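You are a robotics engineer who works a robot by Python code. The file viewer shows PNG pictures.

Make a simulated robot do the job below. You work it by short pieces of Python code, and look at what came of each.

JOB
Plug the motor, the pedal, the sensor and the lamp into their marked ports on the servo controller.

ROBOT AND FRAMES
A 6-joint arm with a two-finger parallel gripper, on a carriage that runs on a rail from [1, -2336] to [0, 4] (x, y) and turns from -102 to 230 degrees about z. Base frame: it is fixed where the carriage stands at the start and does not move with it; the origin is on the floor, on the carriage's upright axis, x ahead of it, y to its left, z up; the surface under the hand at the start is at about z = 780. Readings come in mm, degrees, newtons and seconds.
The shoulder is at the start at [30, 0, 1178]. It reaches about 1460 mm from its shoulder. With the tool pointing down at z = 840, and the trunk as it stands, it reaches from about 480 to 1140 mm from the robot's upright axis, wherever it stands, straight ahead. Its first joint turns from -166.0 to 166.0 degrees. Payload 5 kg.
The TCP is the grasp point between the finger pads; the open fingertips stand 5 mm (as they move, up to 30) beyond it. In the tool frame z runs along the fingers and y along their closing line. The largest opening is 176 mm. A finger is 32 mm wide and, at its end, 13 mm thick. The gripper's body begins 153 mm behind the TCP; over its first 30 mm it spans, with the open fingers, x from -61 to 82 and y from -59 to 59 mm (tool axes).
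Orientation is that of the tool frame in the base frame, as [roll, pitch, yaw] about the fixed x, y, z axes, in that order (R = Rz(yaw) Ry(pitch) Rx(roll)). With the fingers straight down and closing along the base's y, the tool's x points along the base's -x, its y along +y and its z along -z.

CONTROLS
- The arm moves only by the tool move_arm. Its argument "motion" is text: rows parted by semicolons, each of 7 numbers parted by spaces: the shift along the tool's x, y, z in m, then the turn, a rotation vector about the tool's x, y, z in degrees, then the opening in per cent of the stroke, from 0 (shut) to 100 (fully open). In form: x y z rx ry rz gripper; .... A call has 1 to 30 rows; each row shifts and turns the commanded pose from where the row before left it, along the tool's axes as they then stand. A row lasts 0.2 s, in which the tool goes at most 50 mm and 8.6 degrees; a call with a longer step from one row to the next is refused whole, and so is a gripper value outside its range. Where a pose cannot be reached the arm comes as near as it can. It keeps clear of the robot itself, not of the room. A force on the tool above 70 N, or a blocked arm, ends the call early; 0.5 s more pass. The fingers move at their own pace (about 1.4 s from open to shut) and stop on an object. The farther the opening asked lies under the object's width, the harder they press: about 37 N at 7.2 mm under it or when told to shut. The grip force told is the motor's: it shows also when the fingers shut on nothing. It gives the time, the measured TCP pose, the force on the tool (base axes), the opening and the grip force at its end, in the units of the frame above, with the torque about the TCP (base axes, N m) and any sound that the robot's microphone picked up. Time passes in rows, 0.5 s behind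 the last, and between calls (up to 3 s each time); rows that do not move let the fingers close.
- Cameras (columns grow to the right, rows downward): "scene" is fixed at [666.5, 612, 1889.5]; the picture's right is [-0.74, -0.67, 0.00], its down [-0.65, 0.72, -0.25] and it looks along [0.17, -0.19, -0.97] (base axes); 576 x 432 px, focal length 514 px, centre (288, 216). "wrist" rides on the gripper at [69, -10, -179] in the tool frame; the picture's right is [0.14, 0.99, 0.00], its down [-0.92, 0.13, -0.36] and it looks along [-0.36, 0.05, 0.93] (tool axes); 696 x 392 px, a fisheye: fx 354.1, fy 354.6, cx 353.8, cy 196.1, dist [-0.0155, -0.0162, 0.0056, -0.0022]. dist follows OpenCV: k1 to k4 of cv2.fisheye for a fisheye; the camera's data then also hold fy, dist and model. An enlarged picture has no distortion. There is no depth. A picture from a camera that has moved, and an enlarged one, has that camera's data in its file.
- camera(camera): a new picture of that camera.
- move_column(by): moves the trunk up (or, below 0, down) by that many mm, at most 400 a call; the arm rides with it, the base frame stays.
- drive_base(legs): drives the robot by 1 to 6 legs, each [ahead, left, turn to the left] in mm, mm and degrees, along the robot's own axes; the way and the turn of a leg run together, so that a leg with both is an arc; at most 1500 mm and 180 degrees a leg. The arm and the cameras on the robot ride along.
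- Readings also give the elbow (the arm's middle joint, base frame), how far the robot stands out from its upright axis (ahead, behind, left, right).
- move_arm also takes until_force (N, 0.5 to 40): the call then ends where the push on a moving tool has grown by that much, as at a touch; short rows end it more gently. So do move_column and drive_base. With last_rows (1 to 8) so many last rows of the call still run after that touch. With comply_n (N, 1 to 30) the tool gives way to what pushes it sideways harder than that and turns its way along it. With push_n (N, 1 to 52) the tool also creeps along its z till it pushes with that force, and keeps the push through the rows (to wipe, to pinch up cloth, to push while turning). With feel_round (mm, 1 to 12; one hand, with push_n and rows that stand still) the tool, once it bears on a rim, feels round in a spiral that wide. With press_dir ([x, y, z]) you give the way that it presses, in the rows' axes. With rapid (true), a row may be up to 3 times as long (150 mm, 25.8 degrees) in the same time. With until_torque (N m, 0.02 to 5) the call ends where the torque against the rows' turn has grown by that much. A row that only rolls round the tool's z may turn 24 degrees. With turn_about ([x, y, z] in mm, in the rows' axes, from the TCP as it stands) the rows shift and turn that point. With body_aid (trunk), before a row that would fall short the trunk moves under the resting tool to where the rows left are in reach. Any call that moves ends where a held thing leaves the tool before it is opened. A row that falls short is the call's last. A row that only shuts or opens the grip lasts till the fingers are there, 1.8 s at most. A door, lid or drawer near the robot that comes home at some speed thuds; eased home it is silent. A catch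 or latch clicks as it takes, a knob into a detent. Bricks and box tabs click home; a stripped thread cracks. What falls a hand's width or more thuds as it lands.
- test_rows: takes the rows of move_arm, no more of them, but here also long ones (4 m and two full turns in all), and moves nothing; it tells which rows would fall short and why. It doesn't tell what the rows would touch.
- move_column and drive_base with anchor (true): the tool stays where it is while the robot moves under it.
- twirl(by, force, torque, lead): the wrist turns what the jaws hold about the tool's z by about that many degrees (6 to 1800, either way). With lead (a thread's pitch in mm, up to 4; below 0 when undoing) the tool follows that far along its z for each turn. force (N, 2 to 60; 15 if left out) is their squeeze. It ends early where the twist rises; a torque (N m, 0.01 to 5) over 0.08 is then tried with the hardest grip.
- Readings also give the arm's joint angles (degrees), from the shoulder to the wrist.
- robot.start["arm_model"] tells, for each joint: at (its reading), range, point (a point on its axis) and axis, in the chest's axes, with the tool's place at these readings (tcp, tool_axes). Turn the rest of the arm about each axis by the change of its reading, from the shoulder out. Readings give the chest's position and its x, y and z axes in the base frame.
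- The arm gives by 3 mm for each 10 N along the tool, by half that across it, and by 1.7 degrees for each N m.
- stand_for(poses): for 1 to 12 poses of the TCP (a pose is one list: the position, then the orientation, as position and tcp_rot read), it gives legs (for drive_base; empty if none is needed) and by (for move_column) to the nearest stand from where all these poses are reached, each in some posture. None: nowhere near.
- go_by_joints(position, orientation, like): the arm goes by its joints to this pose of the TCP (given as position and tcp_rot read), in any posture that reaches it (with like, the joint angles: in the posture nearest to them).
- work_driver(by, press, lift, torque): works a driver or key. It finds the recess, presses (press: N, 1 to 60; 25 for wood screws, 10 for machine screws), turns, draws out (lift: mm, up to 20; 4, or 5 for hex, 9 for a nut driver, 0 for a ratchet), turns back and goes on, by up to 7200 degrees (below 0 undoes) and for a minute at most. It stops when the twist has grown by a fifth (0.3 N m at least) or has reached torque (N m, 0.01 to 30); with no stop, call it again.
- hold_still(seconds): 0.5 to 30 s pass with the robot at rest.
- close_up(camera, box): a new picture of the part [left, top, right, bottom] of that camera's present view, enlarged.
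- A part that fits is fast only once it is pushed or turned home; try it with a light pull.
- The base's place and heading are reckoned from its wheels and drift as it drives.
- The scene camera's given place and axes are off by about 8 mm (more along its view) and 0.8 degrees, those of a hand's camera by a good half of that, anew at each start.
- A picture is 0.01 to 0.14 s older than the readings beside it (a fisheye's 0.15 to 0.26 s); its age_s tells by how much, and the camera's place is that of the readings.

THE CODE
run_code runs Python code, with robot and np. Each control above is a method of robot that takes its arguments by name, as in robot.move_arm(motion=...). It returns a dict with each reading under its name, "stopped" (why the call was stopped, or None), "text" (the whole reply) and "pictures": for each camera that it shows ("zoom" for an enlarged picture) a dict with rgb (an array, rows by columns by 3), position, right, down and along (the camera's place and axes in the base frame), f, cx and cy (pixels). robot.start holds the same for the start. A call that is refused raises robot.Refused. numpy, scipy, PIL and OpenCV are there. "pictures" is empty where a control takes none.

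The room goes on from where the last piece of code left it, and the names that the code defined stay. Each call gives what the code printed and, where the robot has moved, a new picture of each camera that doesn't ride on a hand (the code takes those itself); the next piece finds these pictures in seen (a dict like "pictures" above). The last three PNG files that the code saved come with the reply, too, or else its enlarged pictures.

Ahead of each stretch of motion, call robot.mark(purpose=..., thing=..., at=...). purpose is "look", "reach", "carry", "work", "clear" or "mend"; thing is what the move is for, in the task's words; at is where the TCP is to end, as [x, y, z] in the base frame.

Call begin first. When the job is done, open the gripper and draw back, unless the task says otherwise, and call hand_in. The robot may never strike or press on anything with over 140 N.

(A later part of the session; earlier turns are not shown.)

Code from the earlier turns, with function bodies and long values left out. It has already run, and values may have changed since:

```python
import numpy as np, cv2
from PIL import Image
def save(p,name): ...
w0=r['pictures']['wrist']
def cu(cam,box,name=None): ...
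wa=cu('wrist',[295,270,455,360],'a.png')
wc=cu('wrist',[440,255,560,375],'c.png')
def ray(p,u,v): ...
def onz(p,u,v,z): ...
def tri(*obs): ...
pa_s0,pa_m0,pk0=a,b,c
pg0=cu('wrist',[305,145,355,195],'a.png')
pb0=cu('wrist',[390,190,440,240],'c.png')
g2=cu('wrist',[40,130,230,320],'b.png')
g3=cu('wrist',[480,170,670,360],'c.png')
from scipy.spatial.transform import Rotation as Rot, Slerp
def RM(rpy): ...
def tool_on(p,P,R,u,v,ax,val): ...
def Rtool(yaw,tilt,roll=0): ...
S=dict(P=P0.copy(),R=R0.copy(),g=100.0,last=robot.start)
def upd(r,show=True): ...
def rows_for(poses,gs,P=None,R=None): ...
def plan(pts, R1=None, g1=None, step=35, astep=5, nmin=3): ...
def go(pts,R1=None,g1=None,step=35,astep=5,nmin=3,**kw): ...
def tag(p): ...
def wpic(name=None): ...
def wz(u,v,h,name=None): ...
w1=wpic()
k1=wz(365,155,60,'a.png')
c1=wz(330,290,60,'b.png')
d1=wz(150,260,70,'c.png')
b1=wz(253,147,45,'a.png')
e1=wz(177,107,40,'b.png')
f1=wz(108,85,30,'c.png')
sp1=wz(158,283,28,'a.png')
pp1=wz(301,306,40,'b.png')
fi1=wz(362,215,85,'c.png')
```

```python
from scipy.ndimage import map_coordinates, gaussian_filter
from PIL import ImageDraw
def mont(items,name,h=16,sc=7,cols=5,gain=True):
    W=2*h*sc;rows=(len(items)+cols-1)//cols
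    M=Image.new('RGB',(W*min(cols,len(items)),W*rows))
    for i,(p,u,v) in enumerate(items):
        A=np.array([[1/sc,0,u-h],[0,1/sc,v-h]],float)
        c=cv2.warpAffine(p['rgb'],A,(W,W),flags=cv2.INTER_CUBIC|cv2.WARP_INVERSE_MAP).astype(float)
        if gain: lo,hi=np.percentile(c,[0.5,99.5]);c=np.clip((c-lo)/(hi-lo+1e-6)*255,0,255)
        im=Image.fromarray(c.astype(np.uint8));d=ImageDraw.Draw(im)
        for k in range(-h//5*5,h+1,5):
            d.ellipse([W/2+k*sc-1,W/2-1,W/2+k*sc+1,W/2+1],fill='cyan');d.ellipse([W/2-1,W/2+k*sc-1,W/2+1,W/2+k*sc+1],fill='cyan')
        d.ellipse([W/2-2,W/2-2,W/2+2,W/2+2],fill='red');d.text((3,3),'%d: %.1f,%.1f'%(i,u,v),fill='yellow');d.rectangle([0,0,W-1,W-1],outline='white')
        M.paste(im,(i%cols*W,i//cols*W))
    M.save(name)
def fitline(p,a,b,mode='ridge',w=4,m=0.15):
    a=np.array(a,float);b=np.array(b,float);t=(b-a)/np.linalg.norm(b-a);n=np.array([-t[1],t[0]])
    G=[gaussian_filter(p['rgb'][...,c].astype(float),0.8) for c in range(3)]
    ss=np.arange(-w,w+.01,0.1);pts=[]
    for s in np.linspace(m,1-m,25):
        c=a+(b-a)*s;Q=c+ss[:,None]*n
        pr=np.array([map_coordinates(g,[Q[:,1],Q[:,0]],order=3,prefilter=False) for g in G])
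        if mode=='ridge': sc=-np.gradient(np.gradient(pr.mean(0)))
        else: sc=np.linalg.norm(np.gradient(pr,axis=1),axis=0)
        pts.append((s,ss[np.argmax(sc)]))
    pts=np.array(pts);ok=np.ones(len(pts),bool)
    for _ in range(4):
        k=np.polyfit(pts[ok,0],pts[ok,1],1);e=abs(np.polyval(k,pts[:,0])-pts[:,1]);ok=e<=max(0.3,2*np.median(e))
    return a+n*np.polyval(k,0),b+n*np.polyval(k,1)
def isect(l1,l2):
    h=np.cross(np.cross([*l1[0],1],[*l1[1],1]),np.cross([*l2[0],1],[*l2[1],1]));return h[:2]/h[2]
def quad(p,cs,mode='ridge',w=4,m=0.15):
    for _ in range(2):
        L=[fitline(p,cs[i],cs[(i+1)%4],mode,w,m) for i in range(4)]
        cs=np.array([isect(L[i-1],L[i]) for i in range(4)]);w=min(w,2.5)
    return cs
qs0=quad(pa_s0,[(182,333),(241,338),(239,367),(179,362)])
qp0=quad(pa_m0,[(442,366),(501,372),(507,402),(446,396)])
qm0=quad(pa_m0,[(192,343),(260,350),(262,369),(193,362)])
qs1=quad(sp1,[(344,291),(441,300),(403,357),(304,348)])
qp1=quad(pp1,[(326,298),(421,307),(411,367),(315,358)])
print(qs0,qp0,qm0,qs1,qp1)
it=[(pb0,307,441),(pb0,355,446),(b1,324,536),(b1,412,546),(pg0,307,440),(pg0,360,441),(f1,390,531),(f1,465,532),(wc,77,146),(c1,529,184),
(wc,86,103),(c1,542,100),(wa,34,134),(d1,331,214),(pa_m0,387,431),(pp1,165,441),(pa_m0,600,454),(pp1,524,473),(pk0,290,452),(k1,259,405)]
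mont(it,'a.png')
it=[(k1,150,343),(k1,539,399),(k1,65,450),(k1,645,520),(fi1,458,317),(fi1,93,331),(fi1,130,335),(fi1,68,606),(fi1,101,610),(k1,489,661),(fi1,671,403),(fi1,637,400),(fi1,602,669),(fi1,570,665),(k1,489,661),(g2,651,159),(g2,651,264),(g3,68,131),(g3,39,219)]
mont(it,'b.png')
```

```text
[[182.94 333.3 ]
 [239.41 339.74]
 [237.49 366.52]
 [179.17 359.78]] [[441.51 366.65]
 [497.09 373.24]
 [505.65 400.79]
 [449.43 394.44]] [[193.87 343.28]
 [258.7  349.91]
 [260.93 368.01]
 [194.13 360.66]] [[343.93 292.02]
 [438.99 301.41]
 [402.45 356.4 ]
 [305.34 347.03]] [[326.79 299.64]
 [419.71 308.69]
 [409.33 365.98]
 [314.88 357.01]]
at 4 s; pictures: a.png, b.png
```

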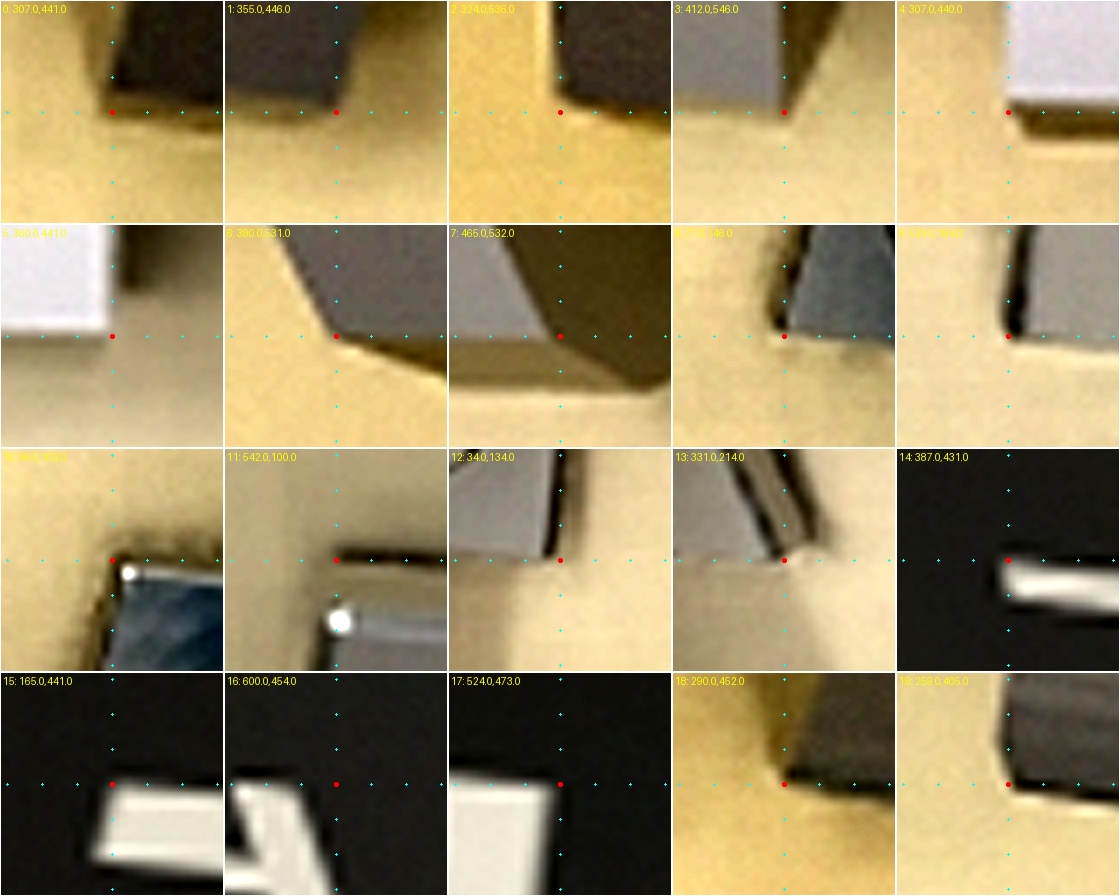

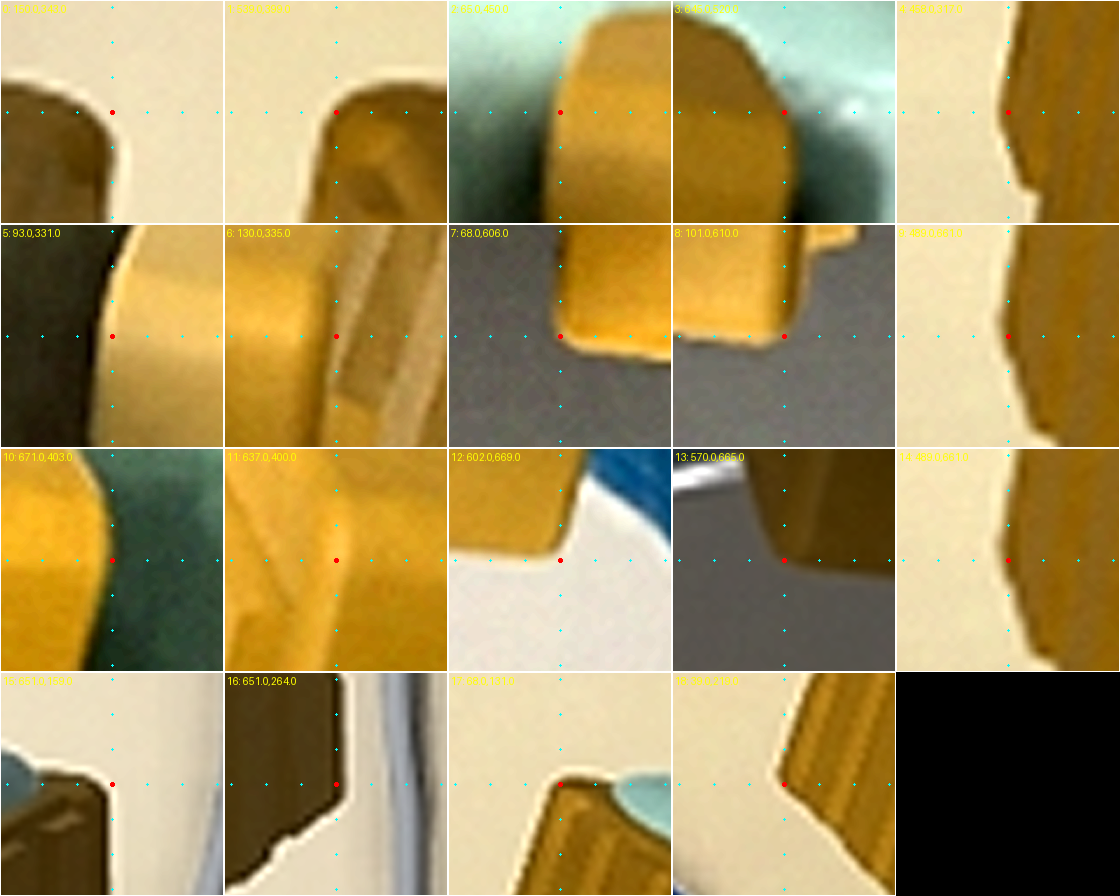

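```python
from scipy.optimize import least_squares
def camR(p):
    M=np.array([p['right'],p['down'],p['along']],float).T;U,_,V=np.linalg.svd(M);return U@V
RC=Rot.from_matrix([p['R'].T@camR(p) for p in (w0,w1)]).mean().as_matrix()
PC=np.mean([(camR(p)@RC.T).T@(p['position']-p['P']) for p in (w0,w1)],0);print(RC.round(4).tolist(),PC)
OBS=[]  # name, pose id, picture, u, v, sigma
def add(n,i,p,uv,s=1.0): OBS.append((n,i,p,uv[0],uv[1],s))
for k in range(4):
    add('sens%d'%k,0,pa_s0,qs0[k],.5);add('sens%d'%k,1,sp1,qs1[k],.5);add('ped%d'%k,0,pa_m0,qp0[k],.5);add('ped%d'%k,1,pp1,qp1[k],.5)
add('bl0',0,pb0,(307,438.3));add('bl1',0,pb0,(355.5,442.3));add('bl0',1,b1,(323.5,533.8));add('bl1',1,b1,(411.5,543.8))
add('gr0',0,pg0,(306.7,438.5));add('gr1',0,pg0,(359.7,440.3));add('gr0',1,f1,(389.5,531));add('gr1',1,f1,(463.5,532.3))
add('brs0',0,wc,(77.3,145.7));add('brs0',1,c1,(531,184.5));add('brs1',0,wc,(88.3,104.8));add('brs1',1,c1,(542.3,108.6))
add('brl',0,wa,(31.6,133.7));add('brl',1,d1,(329,214))
add('L',0,pa_m0,(385.5,430.8));add('L',1,pp1,(165,440.7));add('Pp',0,pa_m0,(594.3,454.5));add('Pp',1,pp1,(522.7,473.2))
add('bk0',0,pk0,(290,451.7),1.5);add('bk0',1,k1,(259,405.7),1.5)
# mirrored finger points: (left pic,uv),(right pic,uv), known x or None, known |y| or None
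FIN=[((k1,150.8,342.5),(k1,538.5,397.5),'r1',21.3),((fi1,66.5,607),(fi1,602.3,669),'f2',None),((fi1,91.5,329),(fi1,671,400),'r2',None),
     ((g2,650.5,158),(g3,67.5,130),'r0',88),((g2,652,266),(g3,38,218.5),'f0',88)]
def poseof(p): R=camR(p)@RC.T; return np.array(p['position'])-R@PC,R
def projc(p,Xc):
    return np.array([p['f']*Xc[0]/Xc[2]+p['cx']-.5,p['f']*Xc[1]/Xc[2]+p['cy']-.5])
def rv(v): return Rot.from_rotvec(v,degrees=True).as_matrix()
def BA(extra=None,sp=0.4,sr=0.05,verbose=True):
    names=sorted({o[0] for o in OBS});ids=sorted({o[1] for o in OBS})
    names=[n for n in names if len({o[1] for o in OBS if o[0]==n})>1]
    ob=[o for o in OBS if o[0] in names]
    X0=[tri(*[(o[2],o[3],o[4]) for o in ob if o[0]==n])[0] for n in names]
    PO={o[1]:poseof(o[2]) for o in OBS}
    F0=[[16,21,27],[-16,26,-60],[16,26,-60],[16,88,5],[-16,88,5]]
    x0=np.r_[np.zeros(6+6*len(ids)),np.ravel(F0),np.ravel(X0)]
    def un(x):
        k=6+6*len(ids);return x[:3],x[3:6],dict(zip(ids,x[6:k].reshape(-1,6))),x[k:k+15].reshape(5,3),dict(zip(names,x[k+15:].reshape(-1,3)))
    def res(x):
        dr,dp,E,F,X=un(x);Rc=rv(dr)@RC;pc=PC+dp;r=[dr/0.5,dp/4];C={}
        for i in ids:
            P,R=PO[i];P=P+E[i][:3];R=rv(E[i][3:])@R;C[i]=(P+R@pc,R@Rc);r+=[E[i][:3]/sp,E[i][3:]/sr]
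        for n,i,p,u,v,s in ob: r.append((projc(p,C[i][1].T@(X[n]-C[i][0]))-[u,v])/s)
        for (l,rr,n,y),f in zip(FIN,F):
            r.append((projc(l[0],Rc.T@(f*[1,-1,1]-pc))-l[1:])/1.5);r.append((projc(rr[0],Rc.T@(f-pc))-rr[1:])/1.5)
            if y: r.append([(f[1]-y)/0.3])
        r.append((projc(k1,Rc.T@(F[0]*[-1,1,1]-pc))-[487.5,662])/2)
        r.append([(F[1,0]+F[2,0])/.3,(F[1,1]-F[2,1])/.1,(F[1,2]-F[2,2])/.3,(F[3,0]+F[4,0])/.2,(F[3,2]-F[4,2])/.2,(F[3,1]-F[4,1])/.1,(F[3,2]-5)/1.5])
        if extra: r.append(extra(X))
        return np.concatenate(r)
    s=least_squares(res,x0,loss='soft_l1',f_scale=2);dr,dp,E,F,X=un(s.x)
    sd=np.sqrt(np.diag(np.linalg.inv(s.jac.T@s.jac)))
    if verbose:
        print('cost',2*s.cost,'dof',len(s.fun)-len(x0),'dr',dr,sd[:3],'dp',dp,sd[3:6]);print(E);print(F)
        sX=un(sd)[4]
        for n in names: print(n,X[n],sX[n])
    return dict(Rc=rv(dr)@RC,pc=PC+dp,E=E,F=F,X=X)
CAL=BA()
```

```text
[[0.1389, -0.9231, -0.3587], [0.9903, 0.1298, 0.0494], [0.001, -0.3621, 0.9322]] [  69.44   -8.85 -179.31]
cost 9.848101349605326 dof 35 dr [ 0.01 -0.05  0.08] [0.07 0.15 0.09] dp [ 0.21 -5.36  1.65] [0.55 0.25 1.55]
{0: array([ 0.02,  0.03,  0.03,  0.01, -0.  ,  0.  ]), 1: array([-0.02, -0.03, -0.03, -0.01,  0.  , -0.  ])}
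[[ 15.83  21.17  29.02]
 [-15.55  27.62 -60.4 ]
 [ 15.54  27.6  -60.34]
 [ 15.96  88.02   4.7 ]
 [-15.94  88.03   4.69]]
L [927.27 480.1  848.  ] [1.19 0.59 1.6 ]
Pp [927.25 529.82 848.09] [1.24 0.6  1.61]
bk0 [763.53 542.19 786.4 ] [1.13 0.54 1.95]
bl0 [780.92 446.1  788.92] [1.01 0.49 1.68]
bl1 [781.08 457.78 788.63] [1.01 0.49 1.69]
brl [898.93 260.64 780.35] [1.37 0.85 1.82]
brs0 [899.06 569.22 780.43] [1.63 0.68 2.  ]
brs1 [876.46 569.03 779.71] [1.57 0.66 2.02]
gr0 [719.25 290.61 788.42] [1.   0.56 1.7 ]
gr1 [718.11 302.3  788.46] [0.99 0.55 1.7 ]
ped0 [927.12 498.2  822.93] [1.19 0.59 1.62]
ped1 [927.03 511.87 823.1 ] [1.2  0.6  1.62]
ped2 [926.92 511.81 832.94] [1.18 0.59 1.6 ]
ped3 [927.11 498.2  832.74] [1.17 0.59 1.6 ]
sens0 [927.01 317.7  822.99] [1.15 0.65 1.62]
sens1 [927.01 331.3  823.09] [1.15 0.64 1.62]
sens2 [926.92 331.34 832.82] [1.13 0.64 1.61]
sens3 [927.16 317.55 832.54] [1.14 0.65 1.61]
at 4 s; pictures: none, as the robot has not moved
```

```python
def cor(p,i=None,tool=False):
    P,R=poseof(p)
    if tool: P,R=np.zeros(3),np.eye(3)
    elif i is not None: P=P+CAL['E'][i][:3];R=rv(CAL['E'][i][3:])@R
    q=dict(p);M=R@CAL['Rc'];q['position']=P+R@CAL['pc'];q['right'],q['down'],q['along']=M.T;q['cx']=p['cx']-.5;q['cy']=p['cy']-.5
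    return q
def proj(q,X):
    X=np.atleast_2d(np.array(X,float));Xc=(X-q['position'])@np.array([q['right'],q['down'],q['along']]).T
    if q.get('model')=='fisheye':
        K=np.array([[q['f'],0,q['cx']],[0,q['fy'],q['cy']],[0,0,1]])
        return cv2.fisheye.distortPoints((Xc[:,:2]/Xc[:,2:])[None].copy(),K,np.array(q['dist'],float))[0].squeeze()
    return (q['f']*Xc[:,:2]/Xc[:,2:]+[q['cx'],q['cy']]).squeeze()
def onx(p,u,v,x):
    o,d=ray(p,u,v); return o+d*(x-o[0])/d[0]
q=cor(pa_m0,0);print('motor port',np.array([onx(q,*c,927.03) for c in qm0]))
print('lamp port',onx(cor(pa_s0,0),461,378,927.03),onx(cor(pa_s0,0),446,376.5,927.03),onx(cor(pa_s0,0),476.5,380,927.03))
print('ctrl bottom',onx(cor(pp1,1),560,91,927.03),'top',onx(cor(d1,1),400,534,927.03))
# rounded-box silhouettes
def sph(n=60):
    i=np.arange(n)+.5;ph=np.arccos(1-2*i/n);th=np.pi*(1+5**.5)*i
    return np.c_[np.cos(th)*np.sin(ph),np.sin(th)*np.sin(ph),np.cos(ph)]
SP=sph(300)
def rbox(L,W,H,r):
    c=np.array([[x,y,z] for x in (-L+r,-r) for y in (-W/2+r,W/2-r) for z in (-H/2+r,H/2-r)])
    return (c[:,None]+r*SP[None]).reshape(-1,3)
def hull(uv):
    from scipy.spatial import ConvexHull
    h=ConvexHull(uv);return uv[h.vertices],h.equations
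def edgepts(p,segs,w=4):
    out=[]
    for a,b in segs:
        A,B=fitline(p,a,b,'edge',w,0.05);out+=[A*.9+B*.1,A*.1+B*.9]
    return np.array(out)
ek1=edgepts(k1,[((255,215),(234,350)),((414,250),(388,375)),((245,372),(372,390)),((270,170),(312,175)),((372,185),(405,189)),((259,182),(256,205)),((415,200),(416,232))])
ek0=edgepts(pk0,[((304,302),(274,392)),((422,342),(391,432)),((300,426),(380,440)),((313,294),(345,298)),((402,311),(419,329)),((275,404),(288,421))])
def fitbox(views,x0,fix={}):
    keys=list(x0);free=[k for k in keys if k not in fix]
    def mk(x): d=dict(x0);d.update(fix);d.update(zip(free,x));return d
    def res(x):
        d=mk(x);X=rbox(d['L'],d['W'],d['H'],d['r'])@RM([d.get('roll',0),d.get('pitch',0),d['yaw']]).T+[d['x'],d['y'],d['z']]
        r=[]
        for q,e in views:
            _,eq=hull(proj(q,X));r.append((e@eq[:,:2].T+eq[:,2]).max(1))
        return np.concatenate(r)
    s=least_squares(res,[x0[k] for k in free],diff_step=None);print('res',s.fun.round(1));return {k:round(float(v),2) for k,v in mk(s.x).items()}
BK=fitbox([(cor(k1,1),ek1),(cor(pk0,0),ek0)],dict(x=754,y=549,z=786,yaw=-2,L=28,W=22,H=15,r=1.5),dict(r=1.5));print(BK)
eb1=edgepts(b1,[((284,295),(295,455)),((305,470),(412,481)),((441,268),(445,432)),((287,277),(313,243)),((397,247),(430,251)),((443,443),(427,470))])
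eb0=edgepts(pb0,[((326,279),(303,367)),((405,303),(381,398)),((316,399),(372,406)),((333,271),(350,273)),((393,281),(403,294))])
BL=fitbox([(cor(b1,1),eb1),(cor(pb0,0),eb0)],dict(x=770,y=452,z=786,yaw=-1,L=28,W=18,H=14,r=1.5),dict(r=1.5));print(BL)
eg1=edgepts(f1,[((230,282),(320,450)),((338,460),(425,461)),((406,262),(484,425)),((349,245),(385,245)),((233,261),(265,253))])
eg0=edgepts(pg0,[((298,278),(296,385)),((303,393),(365,395)),((378,268),(375,378)),((308,256),(319,256))])
GR=fitbox([(cor(f1,1),eg1),(cor(pg0,0),eg0)],dict(x=708,y=295,z=786,yaw=5,L=28,W=18,H=14,r=1.5),dict(r=1.5));print(GR)
q=cor(k1,1)
print('blue cable',[onz(q,*uv,780) for uv in [(84,20),(90,170),(88,310),(145,470),(300,562),(480,597)]])
print('nose',[onz(q,*uv,786.8) for uv in [(259,405.7),(342,418),(258,398),(347,410)]])
```

```text
motor port [[927.03 437.1  824.79]
 [927.03 452.97 824.51]
 [927.03 452.69 831.03]
 [927.03 436.51 831.11]]
lamp port [927.03 384.7  827.76] [927.03 381.08 827.83] [927.03 388.43 827.84]
ctrl bottom [927.03 528.18 780.02] top [927.03 341.47 887.35]
res [-0.9  0.6  0.3  0.5 -0.5 -0.6  0.5  0.3 -0.2  0.   0.6  0.  -0.3 -0.8 -0.4 -0.4  0.3  0.4  0.5  0.7  0.3 -0.3 -0.3 -0.2  0.3  0.2]
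{'x': 754.65, 'y': 549.14, 'z': 785.4, 'yaw': -2.95, 'L': 27.61, 'W': 23.6, 'H': 16.04, 'r': 1.5}
res [-0.2  0.6 -0.7 -0.3 -0.  -0.7  0.2 -0.1  0.9  0.4  0.6  0.2 -0.8 -0.2  0.7  0.3  0.3  0.6 -0.8 -0.6 -0.9 -0.6]
{'x': 770.19, 'y': 452.24, 'z': 784.31, 'yaw': -1.15, 'L': 27.73, 'W': 16.72, 'H': 14.12, 'r': 1.5}
res [-0.1  0.1  0.   0.  -0.3 -0.4 -0.4 -0.3 -0.7 -0.6  0.6 -0.   0.3 -0.3  0.1  0.8  1.4  2.2]
{'x': 707.69, 'y': 295.36, 'z': 784.3, 'yaw': 5.49, 'L': 27.98, 'W': 17.01, 'H': 13.49, 'r': 1.5}
blue cable [array([705.89, 511.09, 780.  ]), array([729.09, 512.93, 780.  ]), array([753.  , 513.61, 780.  ]), array([782.02, 524.39, 780.  ]), array([797.6 , 552.16, 780.  ]), array([801.15, 584.09, 780.  ])]
nose [array([763.23, 542.17, 786.8 ]), array([763.91, 555.58, 786.8 ]), array([761.83, 541.88, 786.8 ]), array([762.34, 556.19, 786.8 ])]
at 4 s; pictures: none, as the robot has not moved
```

```python
ZT=777.4
def grasp_pose(B,tilt,clear=2.5,back=3.5,tipz=30):
    R=Rtool(B['yaw'],tilt);R0_=Rtool(0,tilt)
    rear=R0_@[16,0,tipz];front=R0_@[-16,0,tipz];a=RM([0,0,B['yaw']])[:,0]
    P=np.array([B['x'],B['y'],0])-a*(back+front[0]);P[2]=ZT+clear-rear[2]
    return P,R
# joint caps by mirror symmetry
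qt=cor(w1,tool=True)
def mirror(ql,l,qr,r):
    o1,d1_=ray(ql,*l);o2,d2=ray(qr,*r);m=np.array([1,-1,1]);o1=o1*m;d1_=d1_*m
    A=np.zeros((3,3));b=np.zeros(3)
    for o,d in((o1,d1_),(o2,d2)): M=np.eye(3)-np.outer(d,d);A+=M;b+=M@o
    return np.linalg.solve(A,b)
print('caps',mirror(qt,(288,167),qt,(445,187)),mirror(qt,(260,206),qt,(478,235)),mirror(cor(g2,tool=True),(478,190),cor(g3,tool=True),(218,196)),mirror(cor(g2,tool=True),(243,285),cor(g3,tool=True),(420,324)))
Pg,Rg=grasp_pose(BK,10);print(Pg)
robot.mark(purpose='reach',thing='motor plug',at=Pg.tolist())
go([Pg+[-3,0,40],Pg],Rg,22,step=25)
w2=wpic();k2=wz(362,190,60,'a.png');pp2=wz(300,350,40,'b.png');save(w2,'c.png')
```

```text
caps [ 17.55  39.07 -15.09] [ 16.67  40.88 -63.58] [ 17.31 105.65 -39.9 ] [ 17.57 106.74 -89.78]
[730.22 550.4  812.22]
t 5.5 pos [730.5, 549.9, 812.5] rot [-179.7, 10.0, 177.2] F [0.6, 0.4, 0.2] T [0.01, -0.02, 0.04] grip 39.2 0.0 stopped None
at 5 s; pictures: scene, a.png, b.png, c.png
```

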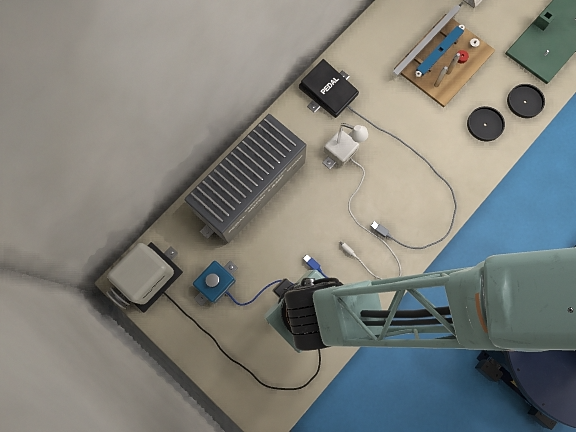

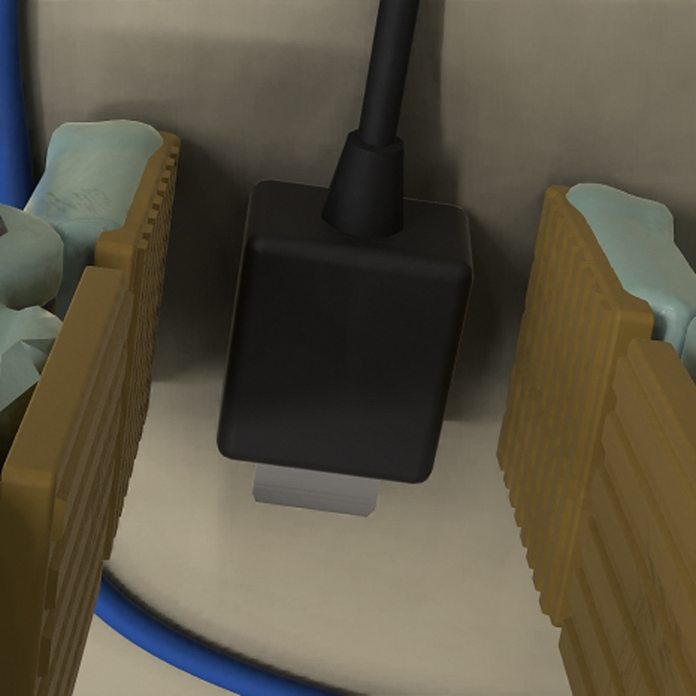

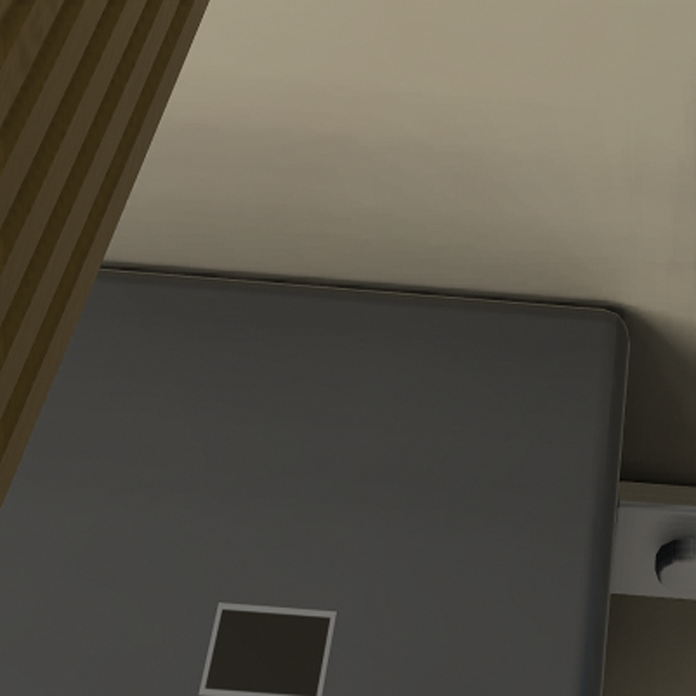

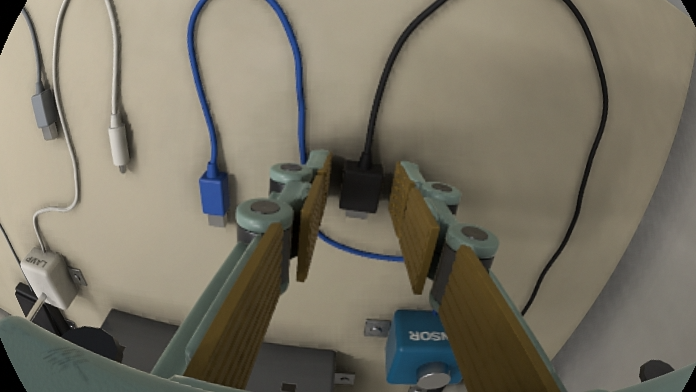

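```python
def zat(w,X,h=40,name=None):
    u,v=proj(cor(w),X);h=min(h,max(8,392-v),max(8,v),max(8,u),max(8,696-u));return wz(int(u),int(v),int(h),name)
X=CAL['X']
b2=zat(w2,[765,452,785],45,'a.png');e2=zat(w2,[728,376,784],35,'b.png');f2=zat(w2,[702,295,785],30);pp2=zat(w2,[927,505,826],20);c2=zat(w2,X['brs0'],30)
it=[(p,*proj(cor(p),X[n])) for p,n in [(b2,'bl0'),(b2,'bl1'),(f2,'gr0'),(f2,'gr1'),(pp2,'ped0'),(pp2,'ped1'),(pp2,'ped2'),(c2,'brs0'),(c2,'brs1'),(k2,'bk0')]]
mont(it,'c.png')
```

```text
at 5 s; pictures: a.png, b.png, c.png
```

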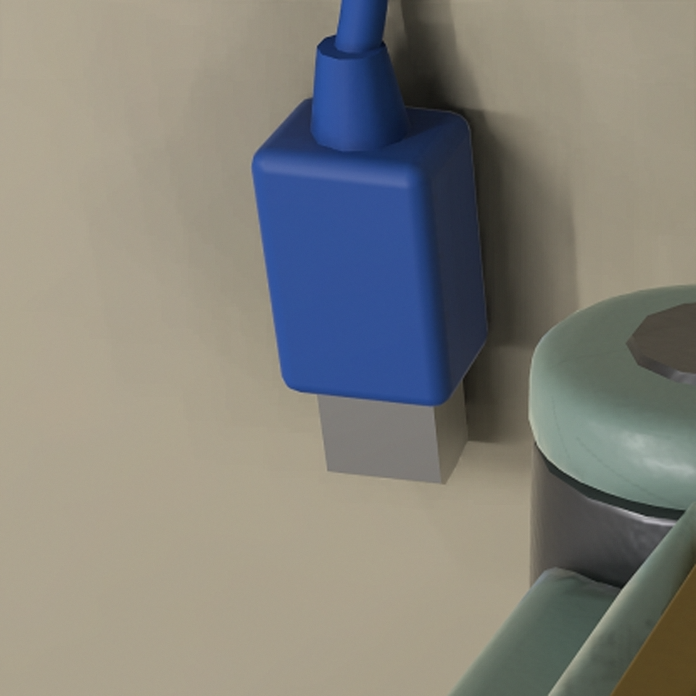

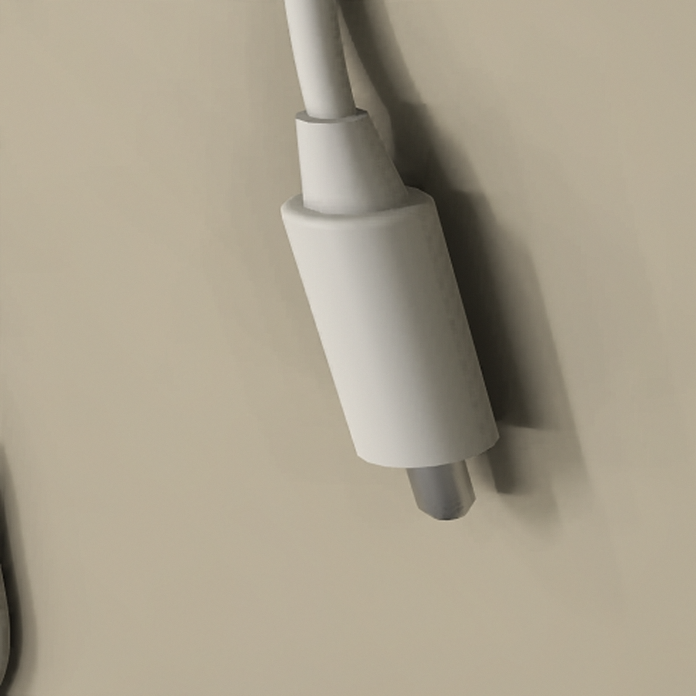

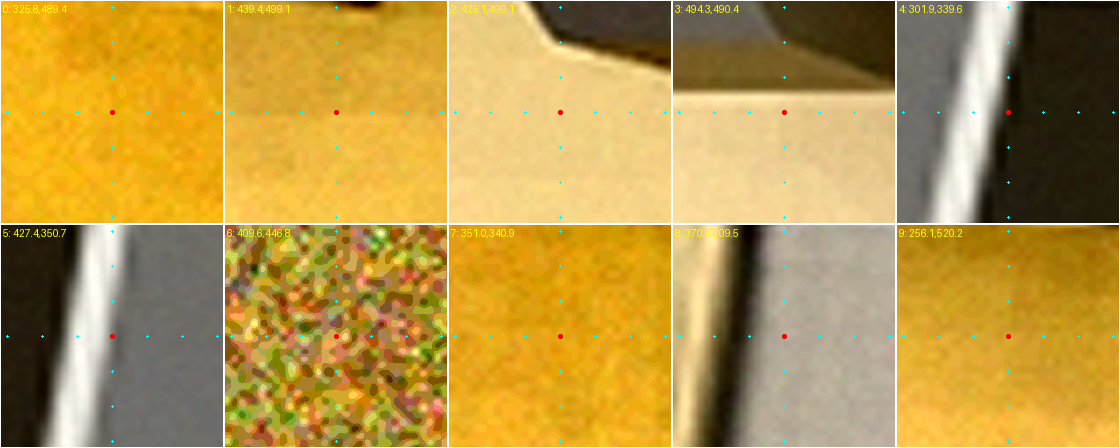

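```python
save(pp2,'a.png');save(c2,'b.png')
mont([(b2,327,470),(b2,443,483),(k2,253,501),(k2,370,516),(k1,342,418)],'c.png')
print(poseof(k2)[0],Rot.from_matrix(poseof(k2)[1]).as_euler('xyz',degrees=True),poseof(b2)[0],Rot.from_matrix(poseof(b2)[1]).as_euler('xyz',degrees=True))
AM=robot.start['arm_model']
def fk(q,ch=(-0.1,-0.45,1178.3)):
    P=np.array(AM['tcp'],float);R=np.array(AM['tool_axes'],float).T
    for j in reversed(range(7)):
        ax=np.array(AM['axis'][j],float)
        if not ax.any(): continue
        M=rv(ax/np.linalg.norm(ax)*(q[j]-AM['at'][j]));o=np.array(AM['point'][j]);P=o+M@(P-o);R=M@R
    return P+ch,Rot.from_matrix(R).as_euler('xyz',degrees=True)
for p in (w0,w1,w2): print(fk(p['q']),p['P'],p['q'])
```

```text
[730.92 549.69 811.69] [-179.74    9.98  177.39] [730.92 549.69 811.69] [-179.74    9.98  177.39]
(array([ 596.32,  326.53, 1155.42]), array([-180.  ,    0.01,  180.  ])) [ 596.8  327.3 1155.7] [-30.0, 20.9, 0.0, 111.0, 0.0, 48.1, 30.0]
(array([714.09, 548.57, 902.93]), array([-179.93,   14.88,  177.97])) [713.5 549.9 903.4] [-42.7, 47.4, 0.0, 97.7, -24.2, 26.3, 65.7]
(array([731.42, 548.94, 812.51]), array([-179.7 ,   10.  ,  177.39])) [730.5 549.9 812.5] [-40.7, 55.1, 0.0, 92.4, -16.1, 26.3, 57.4]
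at 5 s; pictures: a.png, b.png, c.png
```

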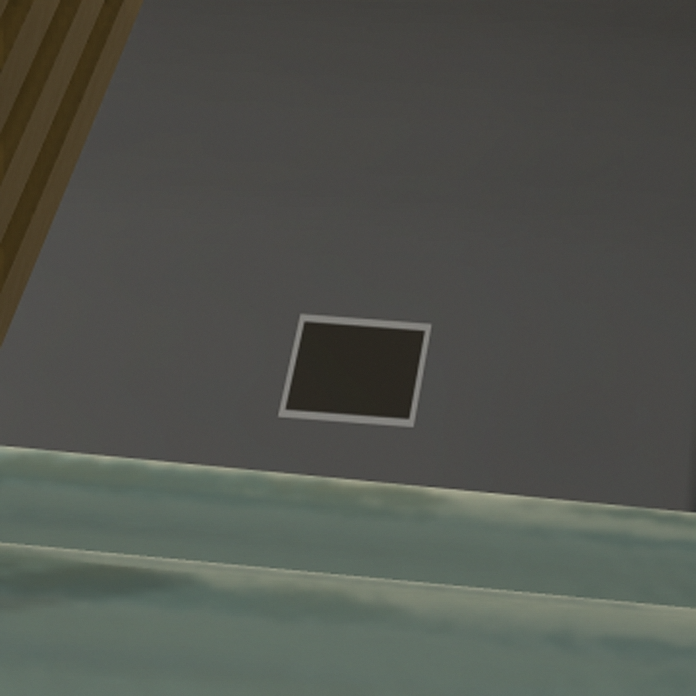

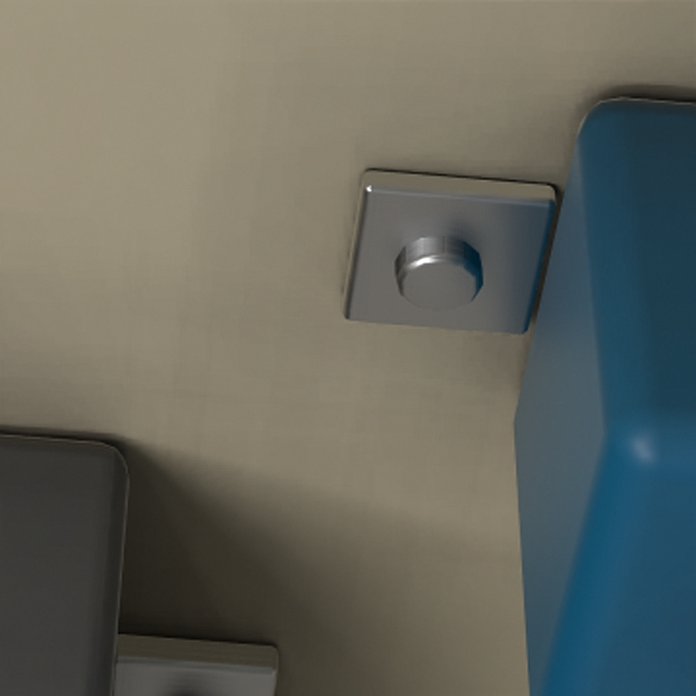

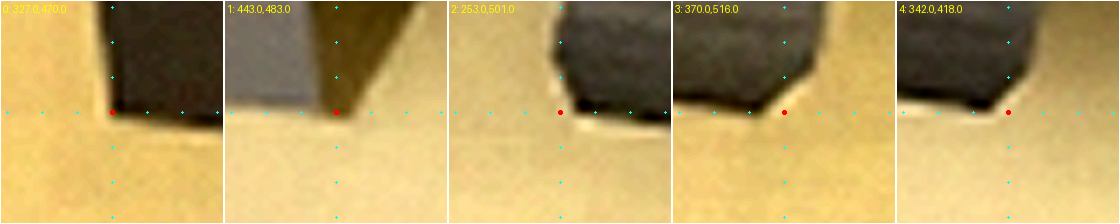

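```python
for p in (w0,wa,w1,k1,w2,b2):
    print(p['R'].T@(p['position']-p['P']),Rot.from_matrix(poseof(p)[1]@p['R'].T).as_rotvec(degrees=True))
qp2=quad(pp2,[(302,318),(428,328),(412,423),(282,413)],w=3);print(qp2)
qp2=(quad(pp2,[(300,314),(432,324),(413,427),(278,416)],'edge',2)+quad(pp2,[(305,322),(425,331),(409,419),(286,409)],'edge',2))/2;print(qp2)
for k in range(4): add('ped%d'%k,2,pp2,qp2[k],.5)
add('bl0',2,b2,(327,470.3));add('bl1',2,b2,(440.3,482.5));add('gr0',2,f2,(425.2,479.8));add('gr1',2,f2,(493.8,480.4))
add('brs0',2,c2,(346.5,319.5),1.5);add('brs1',2,c2,(368.5,187.5));add('bk0',2,k2,(255.3,501.3),1.5)
print(it[2][1:],it[3][1:])
def extra(X):
    xs=np.array([X[n][0] for n in ['ped0','ped1','ped2','ped3','L','Pp']])
    zs=lambda a:np.mean([X[a+str(k)][2] for k in range(4)])
    return np.r_[(xs-xs.mean())/0.05,(zs('ped')-zs('sens'))/0.05,(X['brl'][2]-X['brs0'][2])/0.2,(X['bl0'][2]+X['bl1'][2]-X['gr0'][2]-X['gr1'][2])/0.3]
CAL=BA(extra,sp=0.7,sr=0.15)
ek2=edgepts(k2,[((243,250),(218,435)),((472,290),(435,465)),((232,461),(415,483)),((265,180),(325,186)),((408,199),(455,206)),((250,195),(245,235)),((469,220),(472,262))])
BK=fitbox([(cor(k1,1),ek1),(cor(pk0,0),ek0),(cor(k2,2),ek2)],BK,dict(r=1.5));print(BK)
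P,R=poseof(k2);P=P+CAL['E'][2][:3];R=rv(CAL['E'][2][3:])@R
print('front centre in tool',R.T@(np.array([BK['x'],BK['y'],BK['z']])-P),'tips',P+R@[16,0,30],P+R@[-16,0,30])
```

```text
[  71.     -8.59 -178.62] [-0.08 -0.11 -0.03]
[  71.     -8.59 -178.62] [-0.08 -0.11 -0.03]
[  67.88   -9.12 -180.  ] [0.07 0.11 0.04]
[  67.88   -9.12 -180.  ] [0.07 0.11 0.04]
[  69.05   -9.48 -178.46] [0.04 0.02 0.19]
[  69.05   -9.48 -178.46] [0.04 0.02 0.19]
[[302.94 319.32]
 [426.08 328.94]
 [409.72 420.24]
 [282.61 410.57]]
[[302.02 317.22]
 [427.85 326.95]
 [410.87 422.62]
 [281.08 412.78]]
(np.float64(425.11331156637107), np.float64(490.14513218321906)) (np.float64(494.3384860433746), np.float64(490.36849027243613))
cost 20.07460839422456 dof 66 dr [0.03 0.13 0.1 ] [0.07 0.17 0.1 ] dp [-0.35 -5.28  1.3 ] [0.61 0.28 1.52]
{0: array([ 0.  , -0.12,  0.04, -0.01, -0.01, -0.02]), 1: array([-0.43, -0.03, -0.72, -0.02,  0.06, -0.01]), 2: array([ 0.43,  0.15,  0.67,  0.13, -0.03,  0.02])}
[[ 15.83  21.19  29.12]
 [-15.49  27.55 -60.83]
 [ 15.47  27.53 -60.79]
 [ 15.95  88.03   4.6 ]
 [-15.93  88.03   4.59]]
L [926.8  479.89 846.44] [1.32 0.68 1.83]
Pp [926.8  529.64 846.51] [1.32 0.7  1.82]
bk0 [762.97 542.14 784.77] [1.1  0.54 2.04]
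bl0 [780.26 445.85 787.53] [0.99 0.5  1.82]
bl1 [780.46 457.59 787.47] [1.   0.5  1.82]
brl [898.35 260.   778.64] [1.52 0.96 2.03]
brs0 [898.57 568.97 778.64] [1.49 0.74 2.03]
brs1 [876.23 569.   777.67] [1.54 0.7  2.08]
gr0 [718.38 290.13 787.43] [0.99 0.67 1.81]
gr1 [717.23 301.88 787.58] [0.98 0.65 1.8 ]
ped0 [926.8  497.97 821.17] [1.32 0.68 1.88]
ped1 [926.8  511.69 821.21] [1.32 0.68 1.87]
ped2 [926.8  511.66 831.06] [1.32 0.68 1.85]
ped3 [926.8  497.96 831.05] [1.32 0.68 1.85]
sens0 [926.65 317.18 821.25] [1.36 0.79 1.88]
sens1 [926.65 330.8  821.34] [1.35 0.77 1.88]
sens2 [926.6  330.85 831.09] [1.33 0.77 1.86]
sens3 [926.83 317.04 830.82] [1.34 0.79 1.86]
res [-1.5  0.  -0.1 -0.   0.5  0.5 -0.2 -0.5 -1.1 -0.8 -0.2 -0.7 -1.1 -1.6 -0.9 -0.7  0.5  0.3  0.8  1.   0.1 -0.6 -0.9 -0.8 -0.3 -0.2 -1.4  0.5 -0.4  0.3 -0.8
 -0.6  1.   1.   0.3  0.4  1.8  1.7  1.2  1.1]
{'x': 754.08, 'y': 549.12, 'z': 783.9, 'yaw': -2.91, 'L': 27.8, 'W': 23.87, 'H': 15.75, 'r': 1.5}
front centre in tool [-17.45   0.39  31.98] tips [720.81 550.25 780.04] [752.29 548.81 785.6 ]
at 5 s; pictures: none, as the robot has not moved
```

```python
ZT=776.1
Pn=S['P']+[-1.2,0.2,-1.7]
robot.mark(purpose='reach',thing='motor plug',at=Pn.tolist())
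r=upd(robot.move_arm(motion=rows_for([(Pn,S['R'])]*4,[22,18,0,0])));S['g']=0
k3=wz(362,190,60,'a.png')
```

```text
t 6.8 pos [729.6, 549.8, 811.8] rot [-179.8, 10.0, 177.2] F [0.0, -0.8, -0.7] T [-0.01, -0.01, 0.01] grip 23.9 36.7 stopped None
at 7 s; pictures: scene, a.png
```

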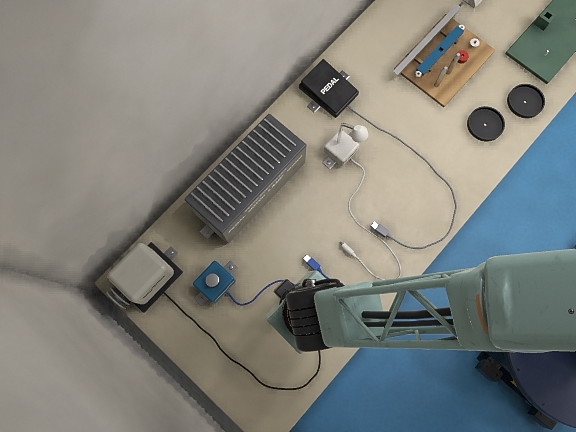

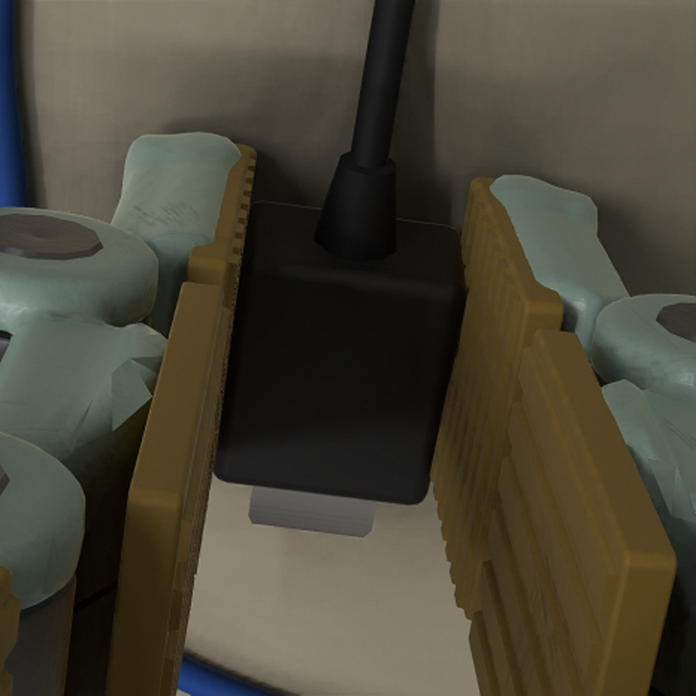

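```python
ek3=edgepts(k3,[((228,483),(412,505)),((262,202),(315,208)),((402,218),(450,225))])
ek3=np.r_[ek3,edgepts(k3,[((222,420),(215,465)),((437,450),(429,490))],3)]
def fit_in_tool(p,e,dims,tilt,x0=(-19,0,31),free=('x','y','z'),zprior=None):
    qt=cor(p,tool=True);Rp=Rtool(0,tilt).T;B=rbox(*dims,1.5)@Rp.T
    def res(x):
        _,eq=hull(proj(qt,B+x));r=(e@eq[:,:2].T+eq[:,2]).max(1)
        return np.r_[r,(x[2]-x0[2])/zprior] if zprior else r
    s=least_squares(res,x0);print('res',s.fun.round(1));return s.x
print(fit_in_tool(k2,ek2,(28,24,16),10),fit_in_tool(k3,ek3,(28,24,16),10))
HT=fit_in_tool(k3,ek3,(28,24,16),10,(-19,0,31.2),zprior=.3);print(HT)
X=CAL['X'];pc_=lambda a:np.mean([X[a+str(k)] for k in range(4)],0)
PORT=dict(pedal=pc_('ped'),sensor=pc_('sens'))
PORT['motor']=np.mean([onx(cor(pa_m0,0),*c,926.8) for c in qm0],0);PORT['lamp']=onx(cor(pa_s0,0),461,378,926.8);print(PORT)
Ri=Rtool(0,10);Pi=PORT['motor']-[9.5+6,0,0]-Ri@HT;print(Pi)
robot.mark(purpose='carry',thing='motor plug',at=Pi.tolist())
go([S['P']+[0,0,60],[840,545,865],[850,Pi[1],Pi[2]+3],Pi],Ri,0,step=25)
w4=wpic('b.png');k4=wz(358,215,50,'a.png')
```

```text
res [-1.6  1.1 -0.3 -0.3 -1.2 -0.2  0.2  0.1 -1.1 -1.3  1.2  1.3  1.4  1.2]
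res [ 0.9  0.7  0.3  1.5 -0.2 -0.1 -1.6 -0.4 -2.2  0.2]
[-17.88   0.54  33.15] [-20.5    0.42  33.33]
res [-0.5 -0.7 -0.4  0.8 -0.9 -0.8 -2.4 -1.3 -3.1 -0.6  1.7]
[-19.96   0.31  31.72]
{'pedal': array([926.8 , 504.82, 826.12]), 'sensor': array([926.68, 323.97, 826.13]), 'motor': array([926.8 , 444.53, 826.01]), 'lamp': array([926.8 , 384.32, 825.9 ])}
[886.13 444.23 853.79]
t 10.0 pos [886.4, 445.9, 853.1] rot [-179.8, 10.1, 179.6] F [-0.8, 0.2, -0.6] T [-0.02, 0.01, -0.04] grip 23.9 36.4 stopped None
at 10 s; pictures: scene, b.png, a.png
```

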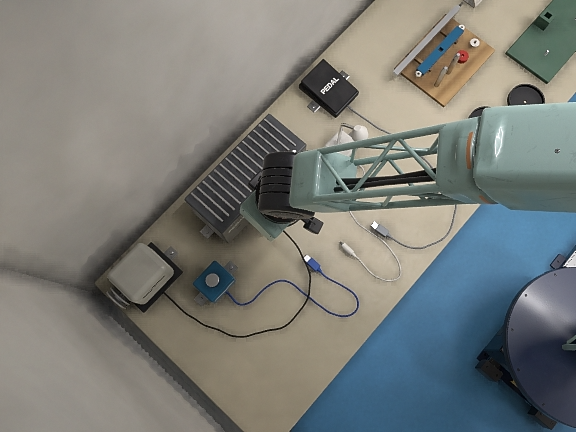

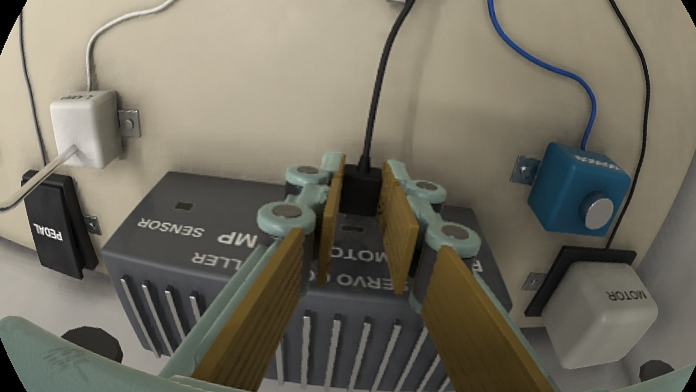

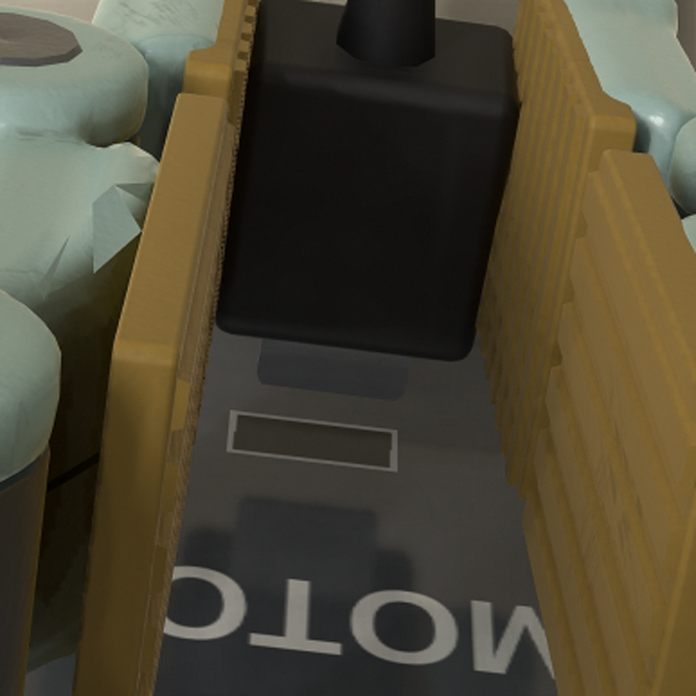

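```python
def avgz(u,v,h,n=6):
    ps=[wz(u,v,h) for _ in range(n)];p=dict(ps[0]);p['rgb']=np.mean([q['rgb'] for q in ps],0).round().astype(np.uint8);p['flt']=np.mean([q['rgb'] for q in ps],0);return p
def crop(p,u,v,hw,hh,sc,name,pts=(),pc=(0.5,99.5),gamma=1):
    A=np.array([[1/sc,0,u-hw],[0,1/sc,v-hh]],float)
    c=cv2.warpAffine(p.get('flt',p['rgb']).astype(np.float32),A,(int(2*hw*sc),int(2*hh*sc)),flags=cv2.INTER_CUBIC|cv2.WARP_INVERSE_MAP)
    lo,hi=np.percentile(c,pc);im=Image.fromarray((np.clip((c-lo)/(hi-lo),0,1)**gamma*255).astype(np.uint8));d=ImageDraw.Draw(im)
    for a,b in pts:
        x,y=(a-u+hw)*sc,(b-v+hh)*sc;d.ellipse([x-2,y-2,x+2,y+2],fill='red')
    im.save(name)
k4=avgz(358,215,50)
crop(k4,320,405,110,80,4.5,'a.png',gamma=.7)
crop(k2,315,490,90,50,5,'b.png')
crop(pk0,322,440,50,35,9,'c.png')
```

```text
at 10 s; pictures: a.png, b.png, c.png
```

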